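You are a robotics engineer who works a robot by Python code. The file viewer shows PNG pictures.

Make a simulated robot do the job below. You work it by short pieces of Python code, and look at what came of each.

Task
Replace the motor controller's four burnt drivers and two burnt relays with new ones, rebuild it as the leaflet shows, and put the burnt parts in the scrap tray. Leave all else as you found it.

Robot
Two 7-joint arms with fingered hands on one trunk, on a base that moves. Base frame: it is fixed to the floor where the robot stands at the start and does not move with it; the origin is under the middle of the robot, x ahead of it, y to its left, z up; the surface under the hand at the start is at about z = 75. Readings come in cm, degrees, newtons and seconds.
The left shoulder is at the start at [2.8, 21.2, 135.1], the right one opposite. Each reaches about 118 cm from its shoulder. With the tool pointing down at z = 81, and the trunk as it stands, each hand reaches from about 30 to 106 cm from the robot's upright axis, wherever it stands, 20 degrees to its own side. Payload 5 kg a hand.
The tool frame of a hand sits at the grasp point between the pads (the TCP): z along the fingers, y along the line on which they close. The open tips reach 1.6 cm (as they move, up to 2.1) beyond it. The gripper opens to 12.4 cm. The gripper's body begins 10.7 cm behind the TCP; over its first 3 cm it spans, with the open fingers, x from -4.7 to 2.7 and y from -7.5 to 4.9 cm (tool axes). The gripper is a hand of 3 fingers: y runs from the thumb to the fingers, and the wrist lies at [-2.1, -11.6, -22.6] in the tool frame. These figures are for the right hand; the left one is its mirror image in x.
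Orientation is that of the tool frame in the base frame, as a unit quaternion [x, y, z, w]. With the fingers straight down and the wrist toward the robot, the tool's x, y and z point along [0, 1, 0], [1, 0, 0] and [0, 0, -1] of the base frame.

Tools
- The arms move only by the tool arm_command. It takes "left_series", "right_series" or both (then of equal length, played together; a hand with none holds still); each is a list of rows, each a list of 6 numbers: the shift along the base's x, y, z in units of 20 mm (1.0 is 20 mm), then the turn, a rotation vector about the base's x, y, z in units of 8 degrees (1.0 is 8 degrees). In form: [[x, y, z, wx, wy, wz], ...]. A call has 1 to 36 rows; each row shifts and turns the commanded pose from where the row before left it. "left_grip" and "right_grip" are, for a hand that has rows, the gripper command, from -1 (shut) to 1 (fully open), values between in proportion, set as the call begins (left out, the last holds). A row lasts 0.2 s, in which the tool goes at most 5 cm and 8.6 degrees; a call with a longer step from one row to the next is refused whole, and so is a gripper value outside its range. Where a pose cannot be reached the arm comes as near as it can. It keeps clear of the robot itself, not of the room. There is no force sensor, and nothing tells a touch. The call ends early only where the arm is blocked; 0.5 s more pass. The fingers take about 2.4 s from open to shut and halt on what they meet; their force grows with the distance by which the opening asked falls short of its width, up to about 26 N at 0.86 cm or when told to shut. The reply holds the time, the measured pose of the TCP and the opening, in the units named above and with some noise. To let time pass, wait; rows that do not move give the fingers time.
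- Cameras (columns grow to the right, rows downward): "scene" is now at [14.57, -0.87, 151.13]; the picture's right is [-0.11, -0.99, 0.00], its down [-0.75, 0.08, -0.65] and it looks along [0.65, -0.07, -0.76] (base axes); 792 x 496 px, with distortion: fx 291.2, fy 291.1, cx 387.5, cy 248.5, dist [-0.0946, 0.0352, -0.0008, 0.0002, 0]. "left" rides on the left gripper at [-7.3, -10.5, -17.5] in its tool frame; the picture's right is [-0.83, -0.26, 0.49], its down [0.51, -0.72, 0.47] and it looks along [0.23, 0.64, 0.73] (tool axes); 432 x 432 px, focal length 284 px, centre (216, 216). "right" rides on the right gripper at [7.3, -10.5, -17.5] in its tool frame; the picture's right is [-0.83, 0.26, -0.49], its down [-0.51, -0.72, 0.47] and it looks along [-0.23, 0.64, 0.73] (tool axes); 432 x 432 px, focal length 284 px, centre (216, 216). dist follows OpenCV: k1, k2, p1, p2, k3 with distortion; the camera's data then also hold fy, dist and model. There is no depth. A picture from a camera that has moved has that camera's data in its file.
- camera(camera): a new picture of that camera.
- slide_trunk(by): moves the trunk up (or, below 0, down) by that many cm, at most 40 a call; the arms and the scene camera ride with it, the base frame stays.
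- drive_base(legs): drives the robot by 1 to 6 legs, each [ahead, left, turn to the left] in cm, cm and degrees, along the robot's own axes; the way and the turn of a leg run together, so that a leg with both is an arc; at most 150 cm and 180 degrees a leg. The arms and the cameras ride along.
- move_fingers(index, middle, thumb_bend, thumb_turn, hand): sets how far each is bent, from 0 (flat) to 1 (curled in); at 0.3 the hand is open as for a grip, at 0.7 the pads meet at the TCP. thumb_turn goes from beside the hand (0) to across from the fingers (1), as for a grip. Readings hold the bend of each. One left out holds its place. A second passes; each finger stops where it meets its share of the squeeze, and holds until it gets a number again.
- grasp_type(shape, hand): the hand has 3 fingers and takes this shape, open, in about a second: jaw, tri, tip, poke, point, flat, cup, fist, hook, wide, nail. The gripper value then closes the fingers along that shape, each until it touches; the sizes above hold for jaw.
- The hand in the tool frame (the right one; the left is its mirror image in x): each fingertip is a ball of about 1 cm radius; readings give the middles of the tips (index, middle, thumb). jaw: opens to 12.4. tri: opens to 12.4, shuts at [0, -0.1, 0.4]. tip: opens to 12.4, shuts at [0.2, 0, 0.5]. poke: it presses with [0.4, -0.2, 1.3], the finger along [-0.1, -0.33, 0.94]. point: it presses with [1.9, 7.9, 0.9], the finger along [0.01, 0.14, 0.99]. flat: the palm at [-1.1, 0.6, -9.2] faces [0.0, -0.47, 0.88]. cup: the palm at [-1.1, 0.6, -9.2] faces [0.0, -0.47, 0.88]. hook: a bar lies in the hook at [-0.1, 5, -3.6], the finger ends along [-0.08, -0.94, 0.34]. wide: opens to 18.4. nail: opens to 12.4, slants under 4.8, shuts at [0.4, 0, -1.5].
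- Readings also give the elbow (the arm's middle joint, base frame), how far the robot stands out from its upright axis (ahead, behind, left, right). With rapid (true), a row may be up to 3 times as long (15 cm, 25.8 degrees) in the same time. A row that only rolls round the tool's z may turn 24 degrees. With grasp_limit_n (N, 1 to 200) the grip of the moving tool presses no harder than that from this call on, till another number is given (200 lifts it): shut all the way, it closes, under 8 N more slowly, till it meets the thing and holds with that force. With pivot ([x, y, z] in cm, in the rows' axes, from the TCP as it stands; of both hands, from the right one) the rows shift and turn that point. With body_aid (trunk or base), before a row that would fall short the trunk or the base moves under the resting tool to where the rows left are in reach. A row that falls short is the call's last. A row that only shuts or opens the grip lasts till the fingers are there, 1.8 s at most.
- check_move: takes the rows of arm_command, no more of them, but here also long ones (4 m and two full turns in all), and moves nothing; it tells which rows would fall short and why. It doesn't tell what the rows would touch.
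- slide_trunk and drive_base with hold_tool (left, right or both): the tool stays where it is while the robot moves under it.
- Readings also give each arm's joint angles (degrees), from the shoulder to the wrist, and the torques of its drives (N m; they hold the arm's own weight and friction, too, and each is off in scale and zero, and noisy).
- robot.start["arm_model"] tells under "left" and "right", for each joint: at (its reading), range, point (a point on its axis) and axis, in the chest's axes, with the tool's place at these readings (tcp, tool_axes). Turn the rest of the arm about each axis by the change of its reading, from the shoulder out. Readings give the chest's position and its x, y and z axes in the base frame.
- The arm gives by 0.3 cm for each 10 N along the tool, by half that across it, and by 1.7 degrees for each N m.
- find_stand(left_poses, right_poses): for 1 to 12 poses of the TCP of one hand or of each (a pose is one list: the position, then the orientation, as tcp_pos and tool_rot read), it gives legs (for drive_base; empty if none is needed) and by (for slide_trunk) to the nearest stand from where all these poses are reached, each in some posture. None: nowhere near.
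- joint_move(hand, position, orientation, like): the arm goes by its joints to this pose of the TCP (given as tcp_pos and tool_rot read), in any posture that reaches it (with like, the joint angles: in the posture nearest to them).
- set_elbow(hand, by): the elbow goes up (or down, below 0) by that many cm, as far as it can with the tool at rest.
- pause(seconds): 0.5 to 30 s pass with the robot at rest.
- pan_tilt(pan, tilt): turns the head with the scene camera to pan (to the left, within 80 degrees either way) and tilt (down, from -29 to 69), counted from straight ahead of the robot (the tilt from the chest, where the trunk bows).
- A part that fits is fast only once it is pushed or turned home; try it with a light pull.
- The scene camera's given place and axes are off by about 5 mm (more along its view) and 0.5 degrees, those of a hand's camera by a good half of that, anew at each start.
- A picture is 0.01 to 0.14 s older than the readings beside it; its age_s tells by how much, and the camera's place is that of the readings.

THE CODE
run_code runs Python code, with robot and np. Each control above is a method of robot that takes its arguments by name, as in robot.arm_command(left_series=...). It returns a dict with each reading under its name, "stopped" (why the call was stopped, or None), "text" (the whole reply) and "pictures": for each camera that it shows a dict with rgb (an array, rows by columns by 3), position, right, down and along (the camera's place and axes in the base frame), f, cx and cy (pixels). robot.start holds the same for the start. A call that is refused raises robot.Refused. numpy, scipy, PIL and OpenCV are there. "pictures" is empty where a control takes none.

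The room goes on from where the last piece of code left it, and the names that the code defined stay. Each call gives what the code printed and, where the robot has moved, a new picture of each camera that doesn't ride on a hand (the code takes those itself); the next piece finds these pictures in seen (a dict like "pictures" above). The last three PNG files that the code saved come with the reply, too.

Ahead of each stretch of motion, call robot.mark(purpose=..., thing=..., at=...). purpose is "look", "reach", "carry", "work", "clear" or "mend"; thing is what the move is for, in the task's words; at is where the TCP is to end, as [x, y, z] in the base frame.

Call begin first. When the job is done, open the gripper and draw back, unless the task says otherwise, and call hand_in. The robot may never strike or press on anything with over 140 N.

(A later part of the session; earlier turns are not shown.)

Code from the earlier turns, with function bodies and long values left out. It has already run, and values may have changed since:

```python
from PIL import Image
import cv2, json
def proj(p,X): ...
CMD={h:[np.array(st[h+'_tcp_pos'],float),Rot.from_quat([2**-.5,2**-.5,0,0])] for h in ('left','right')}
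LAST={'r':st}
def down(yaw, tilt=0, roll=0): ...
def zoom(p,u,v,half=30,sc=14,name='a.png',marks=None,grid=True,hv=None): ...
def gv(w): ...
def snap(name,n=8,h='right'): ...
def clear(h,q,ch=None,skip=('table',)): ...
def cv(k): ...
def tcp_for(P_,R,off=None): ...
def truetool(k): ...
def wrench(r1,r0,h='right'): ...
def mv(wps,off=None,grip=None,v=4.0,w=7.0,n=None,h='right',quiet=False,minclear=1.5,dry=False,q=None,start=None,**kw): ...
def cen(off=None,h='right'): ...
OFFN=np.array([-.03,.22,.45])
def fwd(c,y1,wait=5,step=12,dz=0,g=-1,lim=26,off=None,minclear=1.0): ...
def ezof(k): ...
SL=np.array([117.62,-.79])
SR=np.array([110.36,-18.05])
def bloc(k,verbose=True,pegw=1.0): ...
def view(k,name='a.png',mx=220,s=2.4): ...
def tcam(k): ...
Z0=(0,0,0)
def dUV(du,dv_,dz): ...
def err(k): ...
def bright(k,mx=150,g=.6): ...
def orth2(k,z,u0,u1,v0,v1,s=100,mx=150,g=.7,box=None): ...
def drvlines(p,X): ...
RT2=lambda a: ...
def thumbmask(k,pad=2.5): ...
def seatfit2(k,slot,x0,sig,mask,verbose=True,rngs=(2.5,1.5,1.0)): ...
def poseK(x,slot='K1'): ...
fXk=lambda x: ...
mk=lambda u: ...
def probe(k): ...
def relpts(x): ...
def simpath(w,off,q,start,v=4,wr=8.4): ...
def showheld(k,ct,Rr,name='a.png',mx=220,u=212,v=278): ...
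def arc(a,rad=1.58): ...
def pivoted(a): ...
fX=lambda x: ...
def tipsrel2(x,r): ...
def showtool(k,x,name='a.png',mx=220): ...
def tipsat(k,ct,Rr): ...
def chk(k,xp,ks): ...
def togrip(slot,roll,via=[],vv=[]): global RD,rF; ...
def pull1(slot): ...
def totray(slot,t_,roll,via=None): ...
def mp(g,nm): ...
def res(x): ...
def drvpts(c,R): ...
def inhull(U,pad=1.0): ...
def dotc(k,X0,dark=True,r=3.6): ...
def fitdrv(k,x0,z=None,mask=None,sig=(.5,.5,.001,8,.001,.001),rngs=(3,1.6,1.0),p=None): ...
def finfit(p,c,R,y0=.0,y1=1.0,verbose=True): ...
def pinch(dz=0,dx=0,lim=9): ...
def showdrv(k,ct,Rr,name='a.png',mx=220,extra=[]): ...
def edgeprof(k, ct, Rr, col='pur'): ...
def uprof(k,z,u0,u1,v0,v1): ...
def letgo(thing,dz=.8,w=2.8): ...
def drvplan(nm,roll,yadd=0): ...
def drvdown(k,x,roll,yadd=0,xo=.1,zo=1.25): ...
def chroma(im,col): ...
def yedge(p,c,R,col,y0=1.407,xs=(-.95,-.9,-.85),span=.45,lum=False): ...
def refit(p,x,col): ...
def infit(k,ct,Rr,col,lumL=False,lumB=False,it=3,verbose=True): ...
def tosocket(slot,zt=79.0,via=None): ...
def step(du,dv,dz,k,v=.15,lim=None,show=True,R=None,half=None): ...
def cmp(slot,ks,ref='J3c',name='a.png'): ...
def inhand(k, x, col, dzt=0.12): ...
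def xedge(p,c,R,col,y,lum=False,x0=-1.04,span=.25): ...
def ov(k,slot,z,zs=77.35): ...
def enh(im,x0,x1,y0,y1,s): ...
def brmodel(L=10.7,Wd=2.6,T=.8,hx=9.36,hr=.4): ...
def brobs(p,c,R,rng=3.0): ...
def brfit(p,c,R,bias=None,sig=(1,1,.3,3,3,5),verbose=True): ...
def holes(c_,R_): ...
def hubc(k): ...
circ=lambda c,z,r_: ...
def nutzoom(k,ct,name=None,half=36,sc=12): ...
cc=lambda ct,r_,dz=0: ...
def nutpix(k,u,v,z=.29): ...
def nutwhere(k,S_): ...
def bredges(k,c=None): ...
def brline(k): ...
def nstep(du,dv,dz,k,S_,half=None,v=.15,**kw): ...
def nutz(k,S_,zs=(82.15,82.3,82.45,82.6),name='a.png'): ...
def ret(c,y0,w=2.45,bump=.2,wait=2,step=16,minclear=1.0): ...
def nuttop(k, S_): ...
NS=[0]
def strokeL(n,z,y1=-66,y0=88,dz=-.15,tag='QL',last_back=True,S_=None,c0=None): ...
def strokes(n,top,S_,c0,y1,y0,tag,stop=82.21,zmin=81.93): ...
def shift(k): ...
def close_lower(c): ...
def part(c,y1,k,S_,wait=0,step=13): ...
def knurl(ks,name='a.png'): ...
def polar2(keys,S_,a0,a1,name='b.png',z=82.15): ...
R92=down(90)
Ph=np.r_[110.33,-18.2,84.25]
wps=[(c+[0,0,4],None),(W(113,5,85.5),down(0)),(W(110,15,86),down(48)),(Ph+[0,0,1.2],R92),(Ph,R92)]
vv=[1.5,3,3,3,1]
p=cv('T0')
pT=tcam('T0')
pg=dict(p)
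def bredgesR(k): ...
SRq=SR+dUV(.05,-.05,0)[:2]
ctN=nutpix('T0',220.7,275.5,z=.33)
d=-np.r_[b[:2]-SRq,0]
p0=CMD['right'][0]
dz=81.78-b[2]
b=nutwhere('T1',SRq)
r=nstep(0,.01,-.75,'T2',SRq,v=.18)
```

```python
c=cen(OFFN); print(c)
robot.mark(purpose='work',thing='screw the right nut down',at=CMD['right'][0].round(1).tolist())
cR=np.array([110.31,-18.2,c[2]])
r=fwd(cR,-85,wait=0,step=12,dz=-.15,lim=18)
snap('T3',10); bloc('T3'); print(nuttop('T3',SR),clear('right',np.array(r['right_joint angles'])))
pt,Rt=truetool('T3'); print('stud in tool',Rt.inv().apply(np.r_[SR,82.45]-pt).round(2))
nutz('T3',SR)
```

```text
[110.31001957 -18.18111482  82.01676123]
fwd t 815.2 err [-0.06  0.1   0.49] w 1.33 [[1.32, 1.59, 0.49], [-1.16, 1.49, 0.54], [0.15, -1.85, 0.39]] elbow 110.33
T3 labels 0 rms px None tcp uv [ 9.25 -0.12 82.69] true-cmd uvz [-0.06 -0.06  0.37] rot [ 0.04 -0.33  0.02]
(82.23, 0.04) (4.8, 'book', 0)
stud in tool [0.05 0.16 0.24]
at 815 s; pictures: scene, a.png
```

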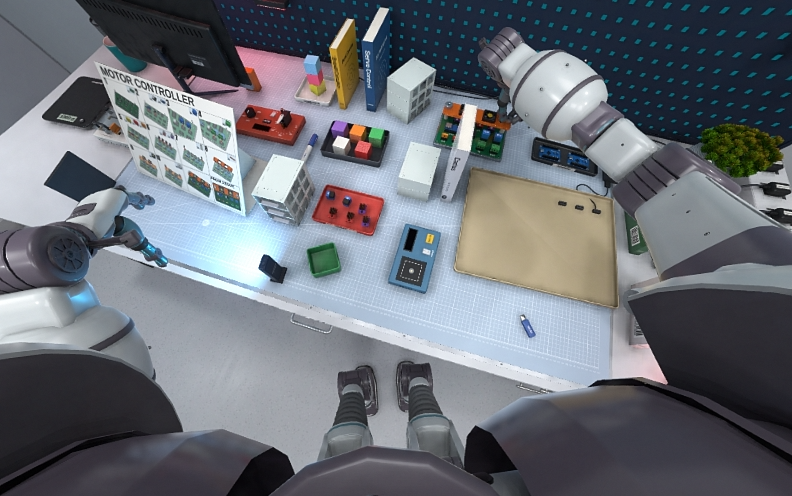

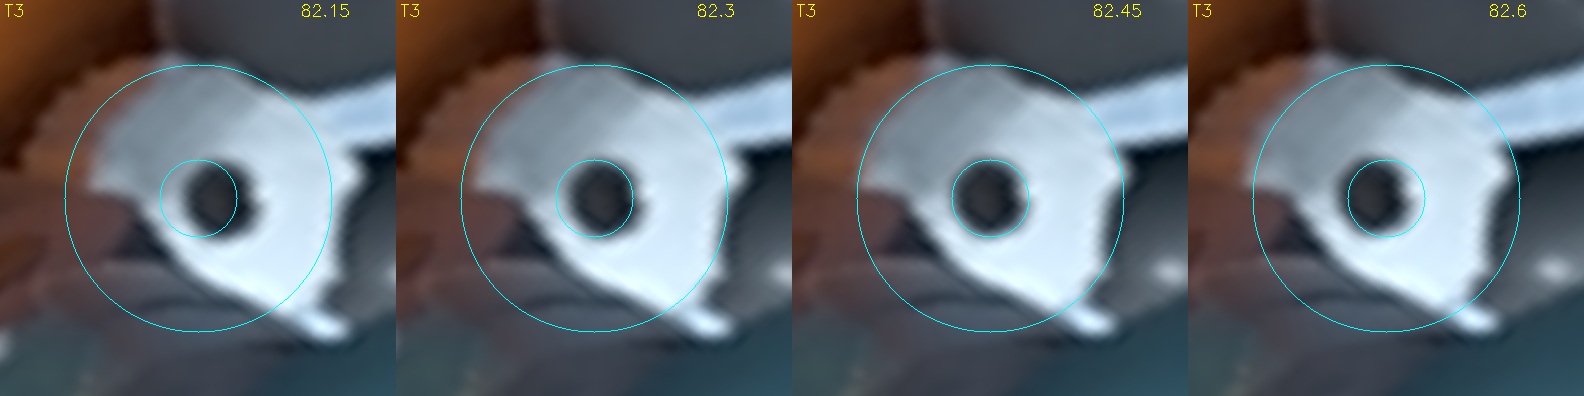

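```python
def strokesR(n,top,y1=-85,y0=90):
    for i in range(n):
        NS[0]+=1; k='TR%d'%NS[0]; c=cR.copy(); c[2]=max(81.74,top-.58)
        r=ret(c,y0,w=2.5,bump=.15); snap(k+'b',8); bloc(k+'b',False); pt,Rt=truetool(k+'b'); print('  ',k,'b top',nuttop(k+'b',SRq),'stud in tool',Rt.inv().apply(np.r_[SR,top]-pt).round(2))
        r=fwd(c,y1,wait=4,step=13,dz=-.04); snap(k+'f',8); bloc(k+'f',False); pt,Rt=truetool(k+'f'); top-=.039
        lag=np.degrees((Rt*CMD['right'][1].inv()).as_rotvec())[2]; cl=clear('right',np.array(r['right_joint angles'])); tips=np.array(r['right_fingertips'])
        print('  ',k,'f top',nuttop(k+'f',SR),'lag',round(lag,2),'ez',round(ezof(k+'f'),2),'stud in tool',Rt.inv().apply(np.r_[SR,top]-pt).round(2),cl)
        if lag>.7 or abs(tips[2,0])>.3 or tips[2,1]>-1.35 or ezof(k+'f')>.55 or cl[0]<1.2: print('check'); break
    return k,top
k,topR=strokesR(4,82.48)
Image.fromarray(np.vstack([nutz(k+'b',SRq,name=None),nutz(k+'f',SR,name=None)])).save('a.png')
```

```text
back t 819.5 err [-0.23  0.15  0.13] w 2.33 [0.01, -2.31, 0.4] elbow 117.11
   TR8 b top (82.51, 0.04) stud in tool [-0.12  0.26  0.13]
fwd t 823.9 err [0.12 0.21 0.16] w 1.32 [[1.36, 1.47, 0.51], [-1.32, 1.8, 0.43], [0.1, -1.65, 0.38]] elbow 110.14
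   TR8 f top (82.24, 0.04) lag -0.19 ez 0.18 stud in tool [-0.14  0.34  0.05] (4.5, 'book', 0)
back t 828.2 err [-0.07  0.35  0.36] w 2.39 [0.01, -2.27, 0.47] elbow 116.77
   TR9 b top (82.46, 0.08) stud in tool [-0.12  0.19  0.16]
fwd t 832.6 err [0.09 0.22 0.24] w 1.23 [[1.43, 1.41, 0.54], [-1.27, 1.64, 0.5], [0.23, -1.69, 0.33]] elbow 109.66
   TR9 f top (82.2, 0.03) lag 0.16 ez 0.23 stud in tool [-0.1   0.27  0.1 ] (4.6, 'book', 0)
back t 837.0 err [-0.07  0.21  0.32] w 2.61 [0.0, -2.38, 0.32] elbow 116.76
   TR10 b top (82.39, 0.07) stud in tool [-0.26  0.21  0.17]
fwd t 841.7 err [0.04 0.24 0.35] w 1.61 [[1.35, 1.45, 0.3], [-1.16, 1.79, 0.38], [0.08, -1.65, 0.25]] elbow 109.12
   TR10 f top (82.44, 0.48) lag -0.11 ez 0.36 stud in tool [-0.08  0.34  0.23] (4.4, 'book', 0)
back t 846.2 err [-0.2   0.37  0.35] w 2.58 [0.05, -2.26, 0.36] elbow 116.62
   TR11 b top (82.36, 0.06) stud in tool [-0.23  0.11  0.24]
fwd t 851.2 err [0.14 0.11 0.37] w 1.41 [[1.32, 1.41, 0.47], [-1.24, 1.72, 0.58], [0.07, -1.68, 0.38]] elbow 108.72
   TR11 f top (82.31, 0.49) lag -0.05 ez 0.36 stud in tool [-0.12  0.2   0.23] (4.6, 'book', 0)
at 851 s; pictures: scene, a.png
```

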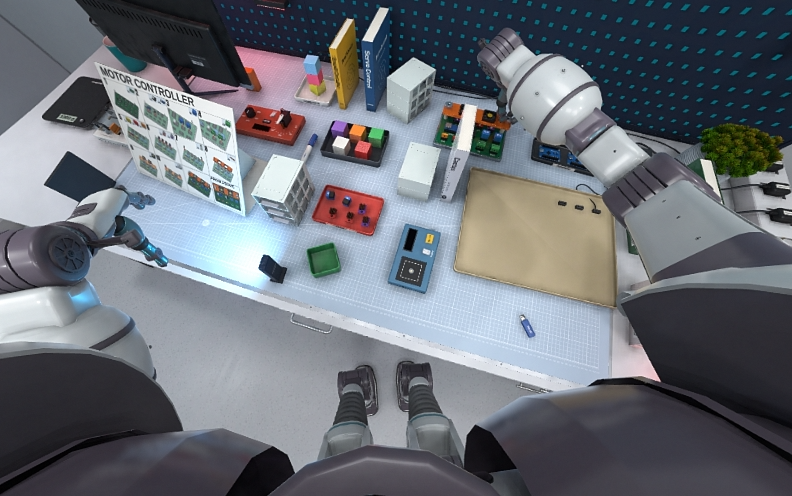

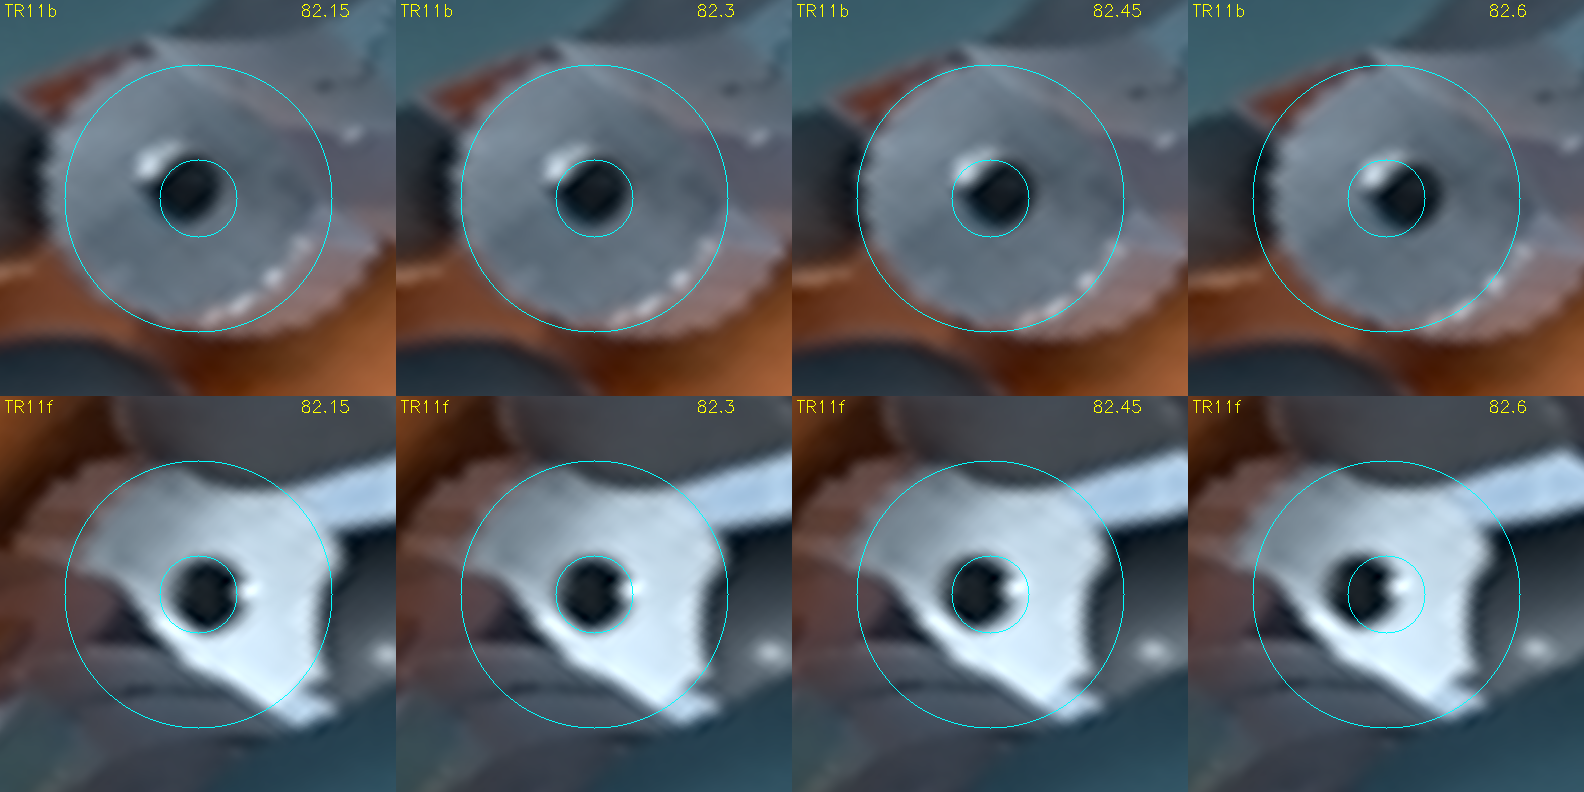

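```python
k,topR=strokesR(3,82.31)
Image.fromarray(np.vstack([nutz(k+'b',SRq,zs=(82.1,82.15,82.2,82.3),name=None),nutz(k+'f',SR,zs=(82.1,82.15,82.2,82.3),name=None),nutz('Ra0b',SR,zs=(82.1,82.15,82.2,82.3),name=None)])).save('a.png')
```

```text
back t 855.3 err [-0.11  0.3   0.36] w 2.58 [0.13, -2.34, 0.37] elbow 116.37
   TR12 b top (82.32, 0.08) stud in tool [-0.18  0.05  0.3 ]
fwd t 860.0 err [0.05 0.3  0.28] w 1.38 [[1.25, 1.4, 0.51], [-1.18, 1.79, 0.47], [0.15, -1.66, 0.31]] elbow 108.33
   TR12 f top (82.26, 0.4) lag -0.33 ez 0.37 stud in tool [-0.12  0.31  0.25] (4.6, 'book', 0)
back t 864.2 err [-0.16  0.37  0.36] w 2.73 [0.03, -2.29, 0.29] elbow 116.13
   TR13 b top (82.27, 0.09) stud in tool [-0.15  0.04  0.4 ]
fwd t 869.0 err [-0.02  0.26  0.39] w 1.23 [[1.31, 1.54, 0.57], [-1.3, 1.85, 0.62], [0.07, -1.59, 0.38]] elbow 108.04
   TR13 f top (82.22, 0.48) lag -0.12 ez 0.43 stud in tool [-0.09  0.31  0.34] (4.8, 'book', 0)
back t 873.4 err [-0.27  0.38  0.42] w 2.66 [-0.03, -2.42, 0.32] elbow 116.04
   TR14 b top (82.16, 0.07) stud in tool [-0.31  0.1   0.44]
fwd t 878.0 err [0.43 0.23 0.98] w 0.93 [[1.17, 0.49, 0.25], [-1.19, 1.84, 0.45], [-0.33, -0.7, -0.01]] elbow 108.98
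   TR14 f top (82.64, 0.75) lag 0.69 ez 1.06 stud in tool [-0.39  0.28  1.01] (5.0, 'book', 0)
check
at 878 s; pictures: scene, a.png
```

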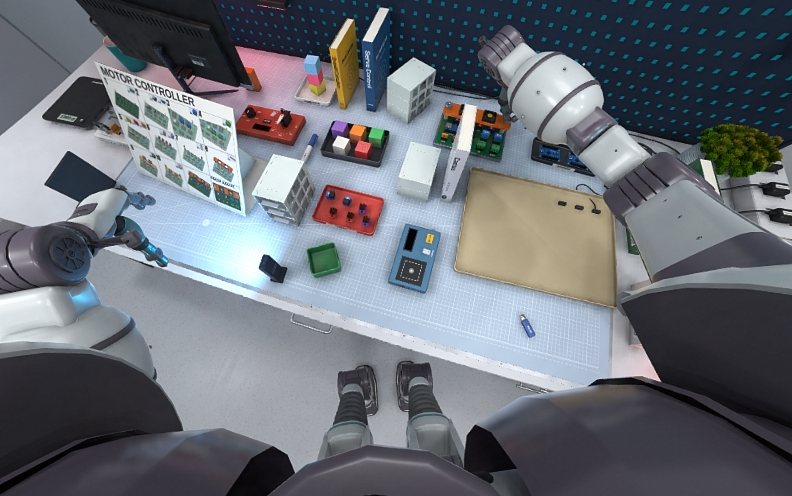

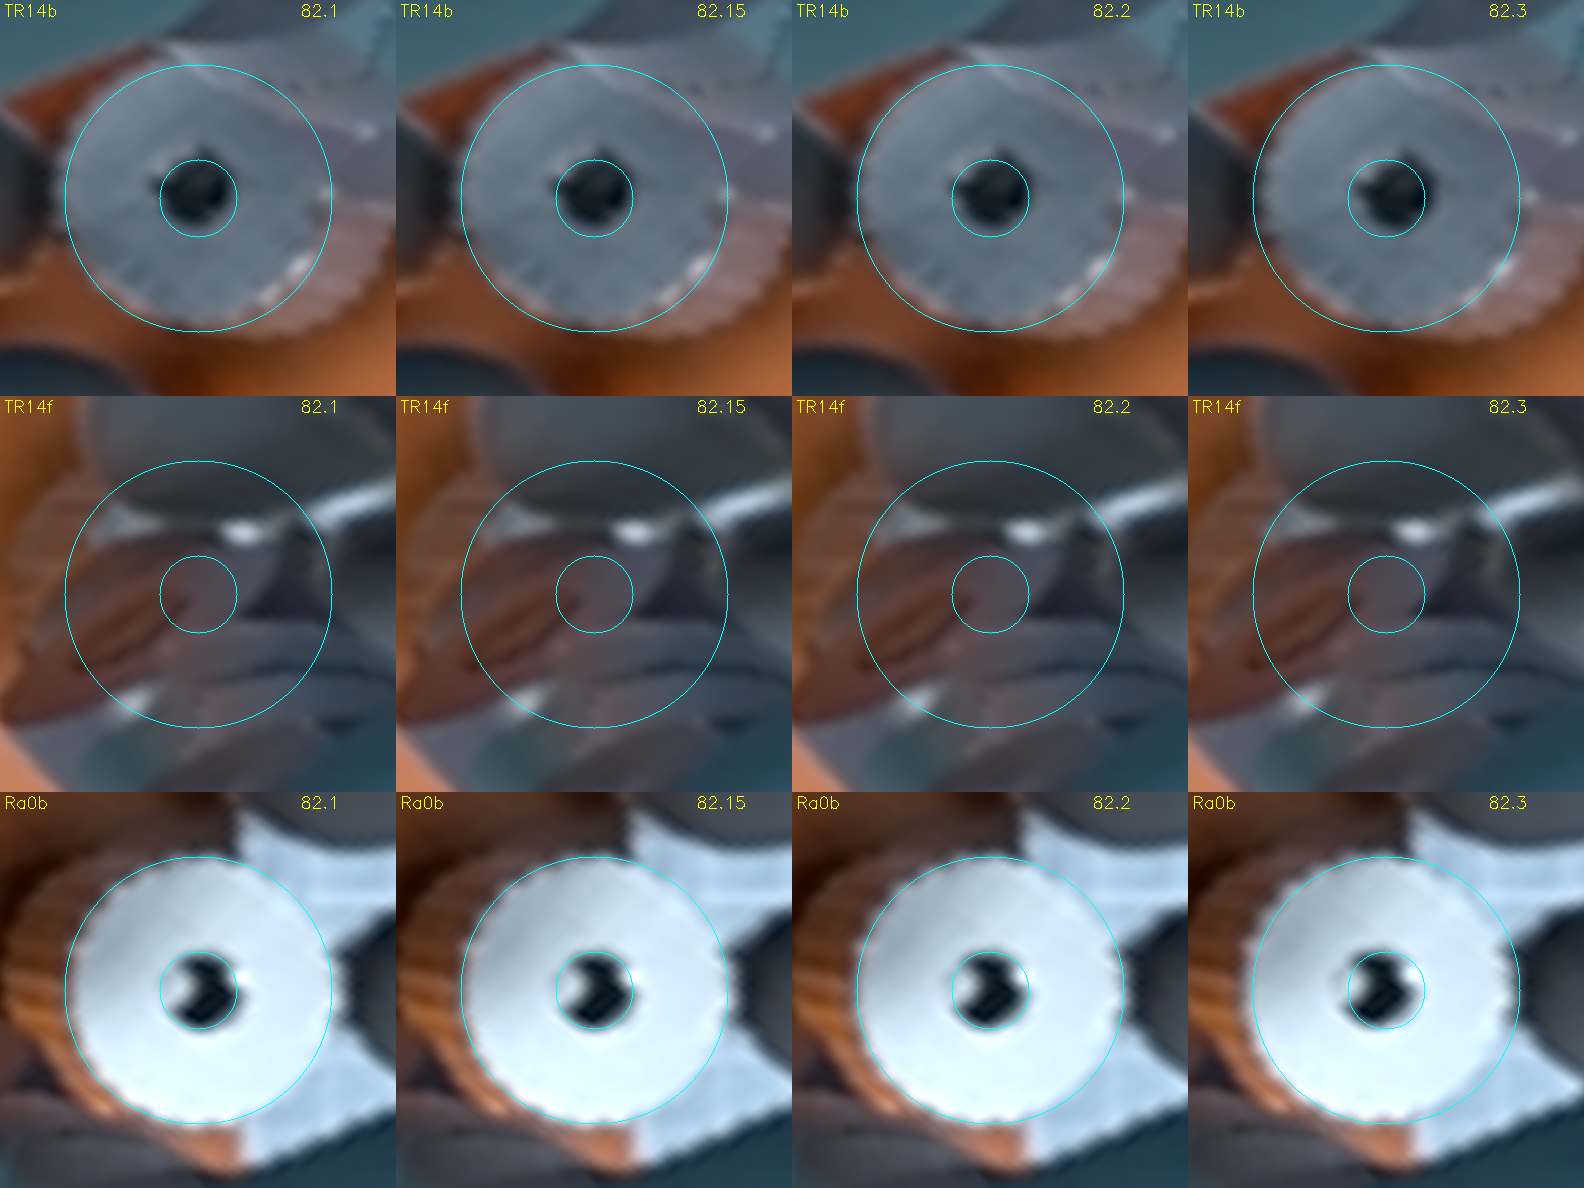

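```python
robot.mark(purpose='mend',thing='grip the right nut anew after the fingers slid off',at=CMD['right'][0].round(1).tolist())
r=robot.arm_command(right_series=[[0,0,.22,0,0,0],[0,0,.22,0,0,0],[0]*6,[0]*6],right_grip=gv(3.0),grasp_limit_n=26); LAST['r']=r; CMD['right'][0]=CMD['right'][0]+[0,0,.88]; print(r['right_grip_width'],r['right_fingertips'])
c=np.r_[110.42,-18.28,81.68]
r=mv([(c+[0,0,.9],down(-10)),(c,down(5))],OFFN,v=.5,w=13,minclear=1.0,quiet=True); rF=r
snap('TU0',12); bloc('TU0'); pt,Rt=truetool('TU0'); print('nut in tool',Rt.inv().apply(np.r_[SR,82.15]-pt).round(2),r['right_fingertips']); shift('TU0')
Image.fromarray(np.vstack([nutz(k,S_,zs=(82.1,82.15,82.2,82.3),name=None) for k,S_ in (('TU0',SR),('QU0',SL))])).save('a.png')
```

```text
3.08 [[1.16, 2.5, 0.57], [-1.2, 2.48, 0.48], [0.04, -2.6, 0.24]]
TU0 labels 9 rms px 0.14 tcp uv [ 9.37 -0.32 82.61] true-cmd uvz [-0.26 -0.26  0.48] rot [0.1  0.19 0.35]
nut in tool [-0.14  0.29  0.46] [[1.16, 2.5, 0.57], [-1.2, 2.48, 0.48], [0.04, -2.6, 0.24]]
TU0 pegs 29 board shift seen at tcp [-0.05 -0.   -0.01] rot [-0.03  0.08 -0.24] reading-board [-0.03  0.11 -0.03] labels 9
at 881 s; pictures: scene, a.png
```

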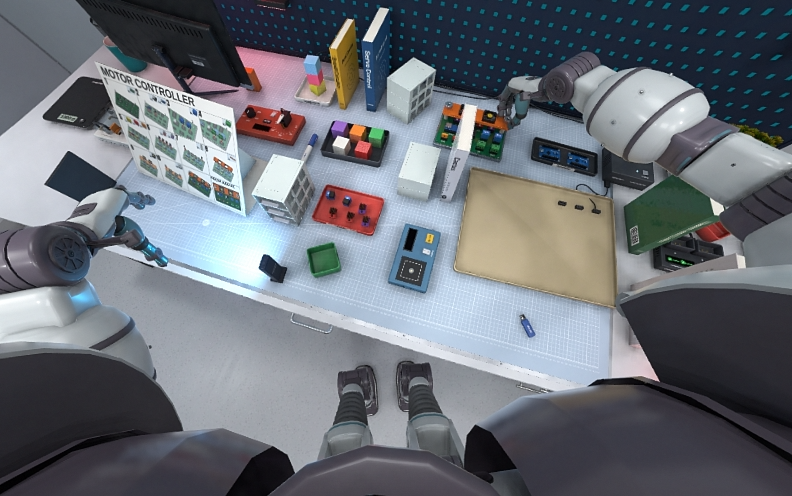

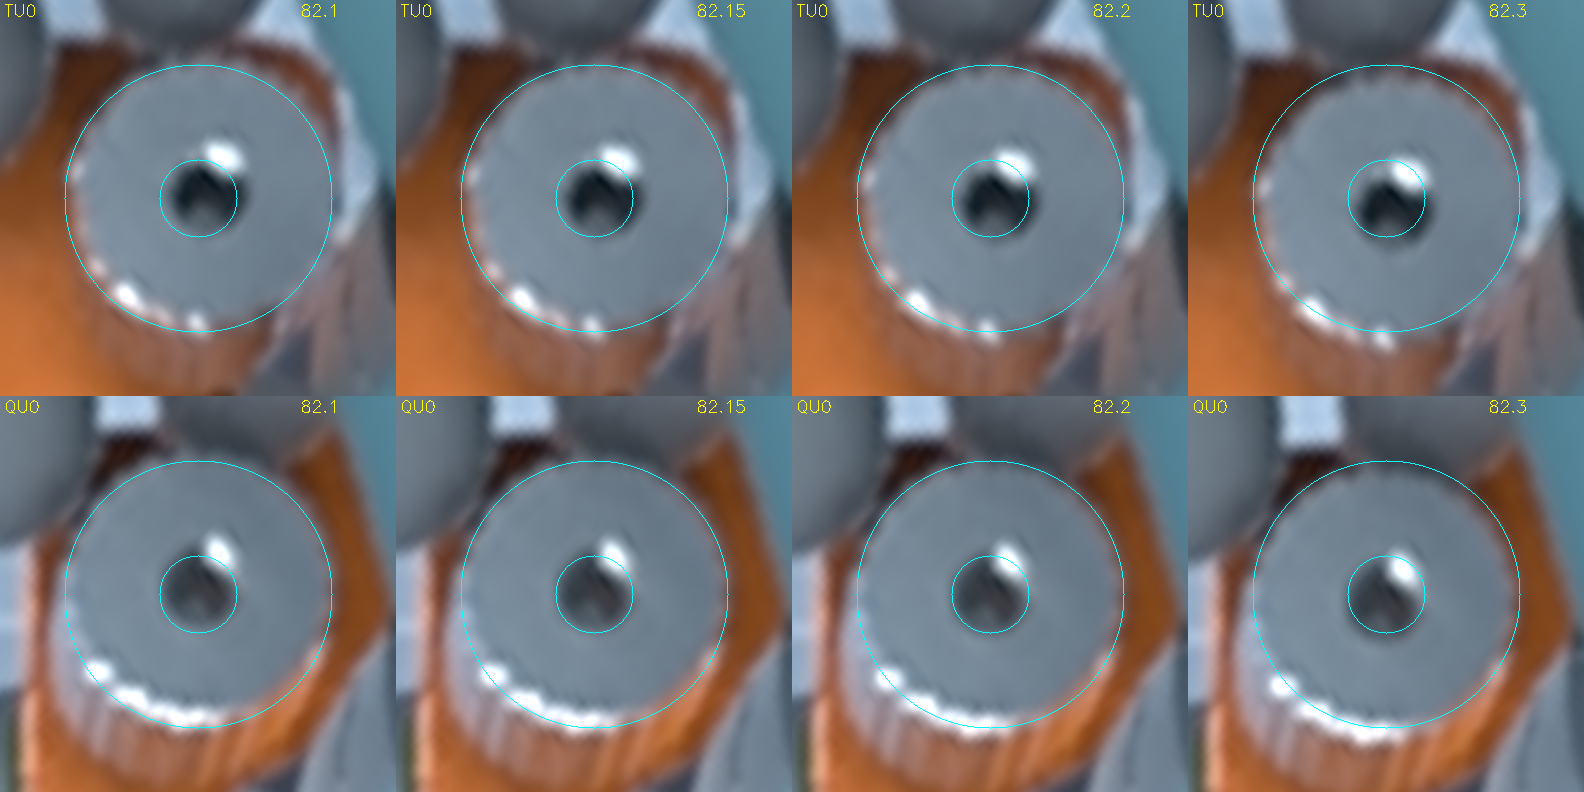

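```python
c=c+CMD['right'][1].apply([-.11,.07,.22])
r=mv([(c,None)],OFFN,v=.15,quiet=True)
snap('TU1',12); bloc('TU1'); pt,Rt=truetool('TU1'); nt=Rt.inv().apply(np.r_[SR,82.15]-pt); print('nut in tool',nt.round(2),wrench(r,rF)[0])
robot.mark(purpose='work',thing='tighten the right nut',at=CMD['right'][0].round(1).tolist())
if nt[2]<.34:
    r=close_lower(c); snap('TU2',12); bloc('TU2')
    r=part(c,-4,'TU3',SR,step=8.4)
    r=part(c,-12,'TU4',SR,step=8.4); shift('TU4')
    knurl(['TU2','TU3','TU4']); polar2(['TU1','TU2','TU3','TU4'],SR,60,200)
```

```text
TU1 labels 9 rms px 0.15 tcp uv [ 9.49 -0.28 82.44] true-cmd uvz [-0.21 -0.33  0.53] rot [0.18 0.22 0.23]
nut in tool [-0.03  0.31  0.29] [ 3.63 -0.59 -1.41  0.15  0.64  0.33]
0.78 [[1.32, 1.0, 0.52], [-1.23, 1.38, 0.49], [0.04, -1.41, 0.28]]
TU2 labels 9 rms px 0.14 tcp uv [ 9.47 -0.29 82.43] true-cmd uvz [-0.22 -0.34  0.52] rot [0.15 0.19 0.21]
fwd t 885.0 err [-0.42  0.42  0.4 ] w 0.7 [[1.16, 0.92, 0.4], [-1.29, 1.28, 0.53], [-0.07, -1.32, 0.3]] elbow 114.96
   TU3 top (82.46, 0.15) lag 0.54 ez 0.52 tq7 0.21 (5.7, 'book', 14)
fwd t 885.8 err [-0.31  0.42  0.56] w 0.53 [[1.31, 0.85, 0.48], [-1.32, 1.21, 0.5], [-0.19, -1.34, 0.33]] elbow 114.22
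   TU4 top (82.49, 0.2) lag 0.11 ez 0.49 tq7 0.29 (4.5, 'book', 14)
TU4 pegs 27 board shift seen at tcp [-0.06 -0.   -0.04] rot [-0.05  0.07 -0.37] reading-board [-0.08  0.08  0.03] labels 8
zoom origin 194 254 scale 12
zoom origin 194 254 scale 12
zoom origin 194 254 scale 12
at 886 s; pictures: scene, a.png, b.png
```

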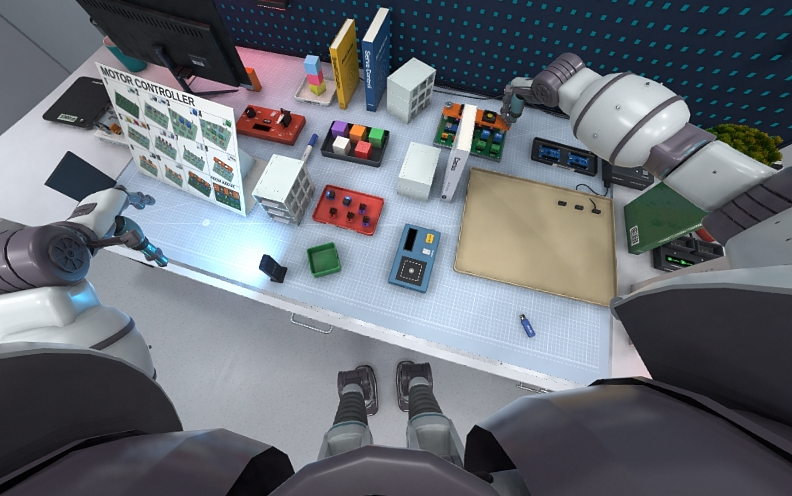

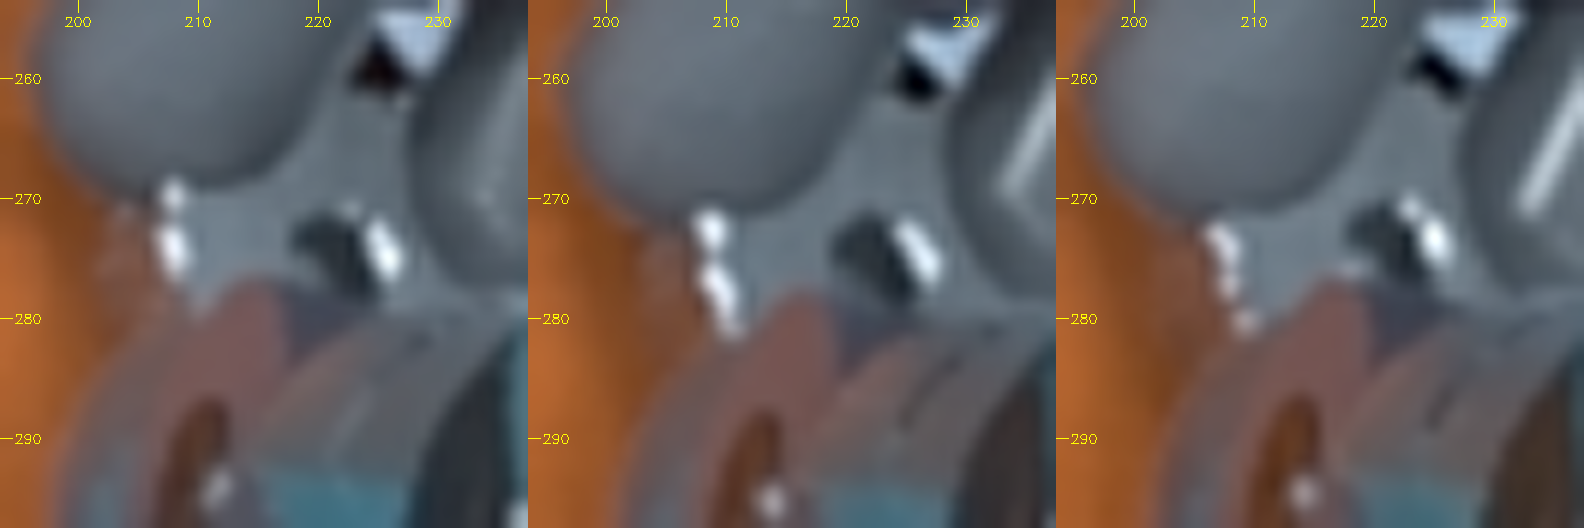

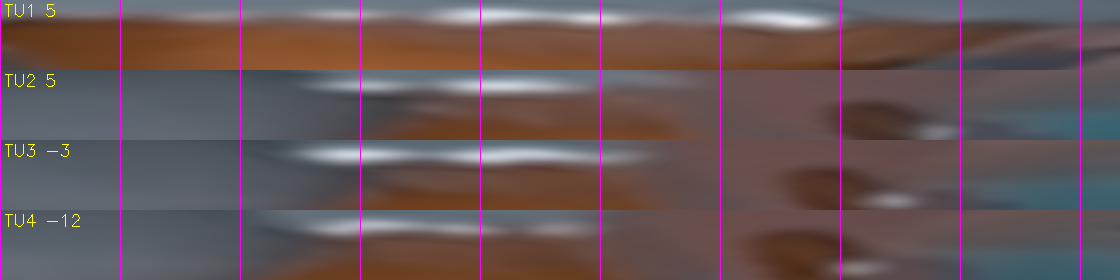

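```python
r=part(c,-20,'TU5',SR,step=8.4); shift('TU5')
knurl(['TU3','TU4','TU5']); polar2(['TU1','TU2','TU3','TU4','TU5'],SR,60,200)
print(r['right_fingertips'], {k:v for k,v in r.items() if 'bend' in k or 'finger' in k})
view('TU5','c.png')
```

```text
fwd t 886.6 err [-0.26  0.55  0.48] w 0.42 [[1.31, 0.74, 0.41], [-1.36, 1.23, 0.62], [-0.38, -1.31, 0.21]] elbow 113.31
   TU5 top (82.57, 0.04) lag 0.65 ez 0.55 tq7 0.41 (3.9, 'book', 14)
TU5 pegs 31 board shift seen at tcp [-0.09  0.05 -0.03] rot [ 0.08 -0.04 -0.51] reading-board [-0.03  0.13 -0.12] labels 7
zoom origin 194 254 scale 12
zoom origin 194 254 scale 12
zoom origin 194 254 scale 12
[[1.31, 0.74, 0.41], [-1.36, 1.23, 0.62], [-0.38, -1.31, 0.21]] {'left_bend': [0.3, 0.3, 0.3, 0.97], 'left_fingertips': [[-0.93, 7.04, 0.42], [1.61, 7.2, 0.47], [-0.05, -7.18, 0.25]], 'right_bend': [0.71, 0.68, 0.67, 1.0], 'right_fingertips': [[1.31, 0.74, 0.41], [-1.36, 1.23, 0.62], [-0.38, -1.31, 0.21]]}
at 887 s; pictures: scene, a.png, b.png, c.png
```

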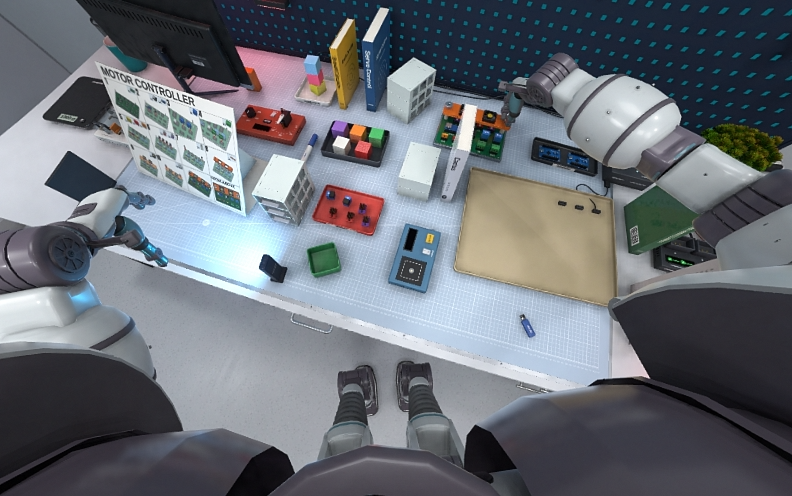

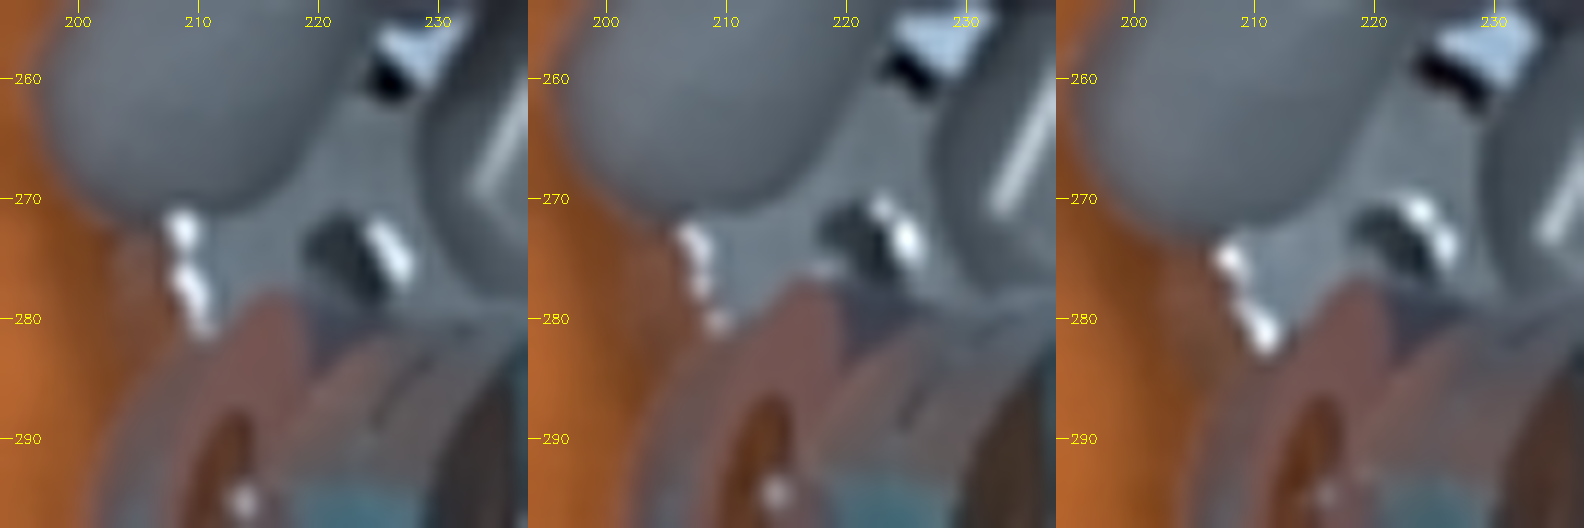

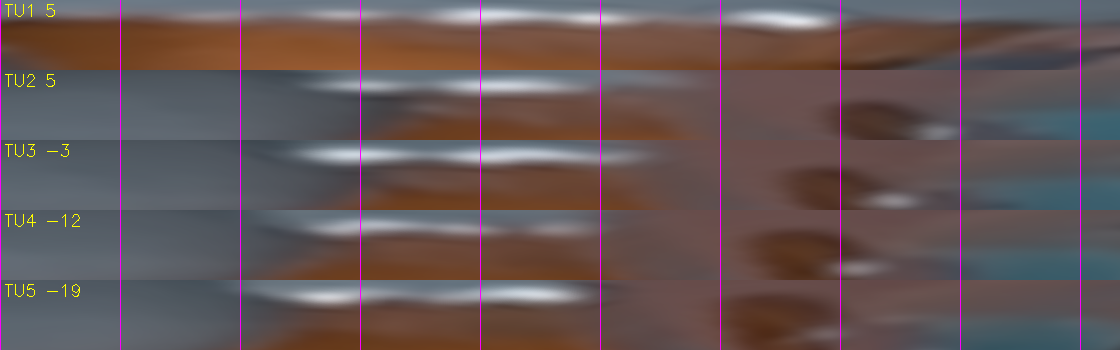

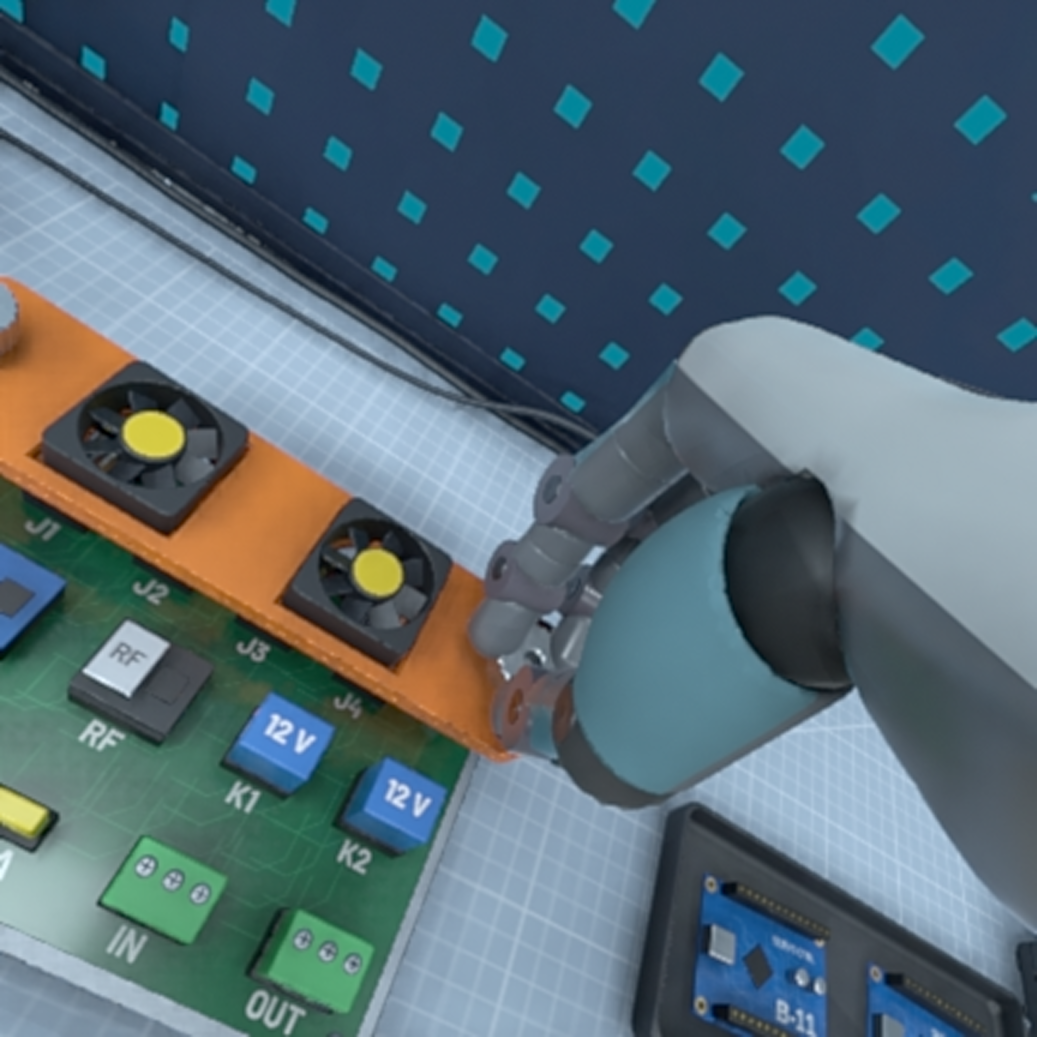

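```python
robot.mark(purpose='clear',thing='the right nut',at=(CMD['right'][0]+[0,0,.2]).round(1).tolist())
r=robot.arm_command(right_series=[[0,0,.05,0,0,0],[0,0,.05,0,0,0],[0]*6,[0]*6,[0]*6],right_grip=gv(3.2),grasp_limit_n=26); LAST['r']=r; CMD['right'][0]=CMD['right'][0]+[0,0,.2]; print(r['right_grip_width'],r['right_fingertips'])
snap('TV0',16); bloc('TV0'); shift('TV0'); print(nuttop('TV0',SR))
Image.fromarray(np.vstack([nutz(k,S_,zs=(82.1,82.15,82.2,82.3),name=None) for k,S_ in (('TV0',SR),('TU1',SR),('QV0',SL))])).save('a.png')
polar2(['TU0','TU1','TV0'],SR,30,230)
```

```text
3.09 [[1.18, 2.75, 0.55], [-1.24, 2.64, 0.47], [-0.13, -2.71, 0.4]]
TV0 labels 7 rms px 0.18 tcp uv [ 9.47 -0.21 82.61] true-cmd uvz [-0.13 -0.25  0.5 ] rot [ 0.43 -0.01  0.18]
TV0 pegs 31 board shift seen at tcp [-0.07  0.01 -0.04] rot [-0.02  0.04 -0.39] reading-board [-0.05  0.04 -0.04] labels 7
(82.27, 0.08)
at 888 s; pictures: scene, a.png, b.png
```

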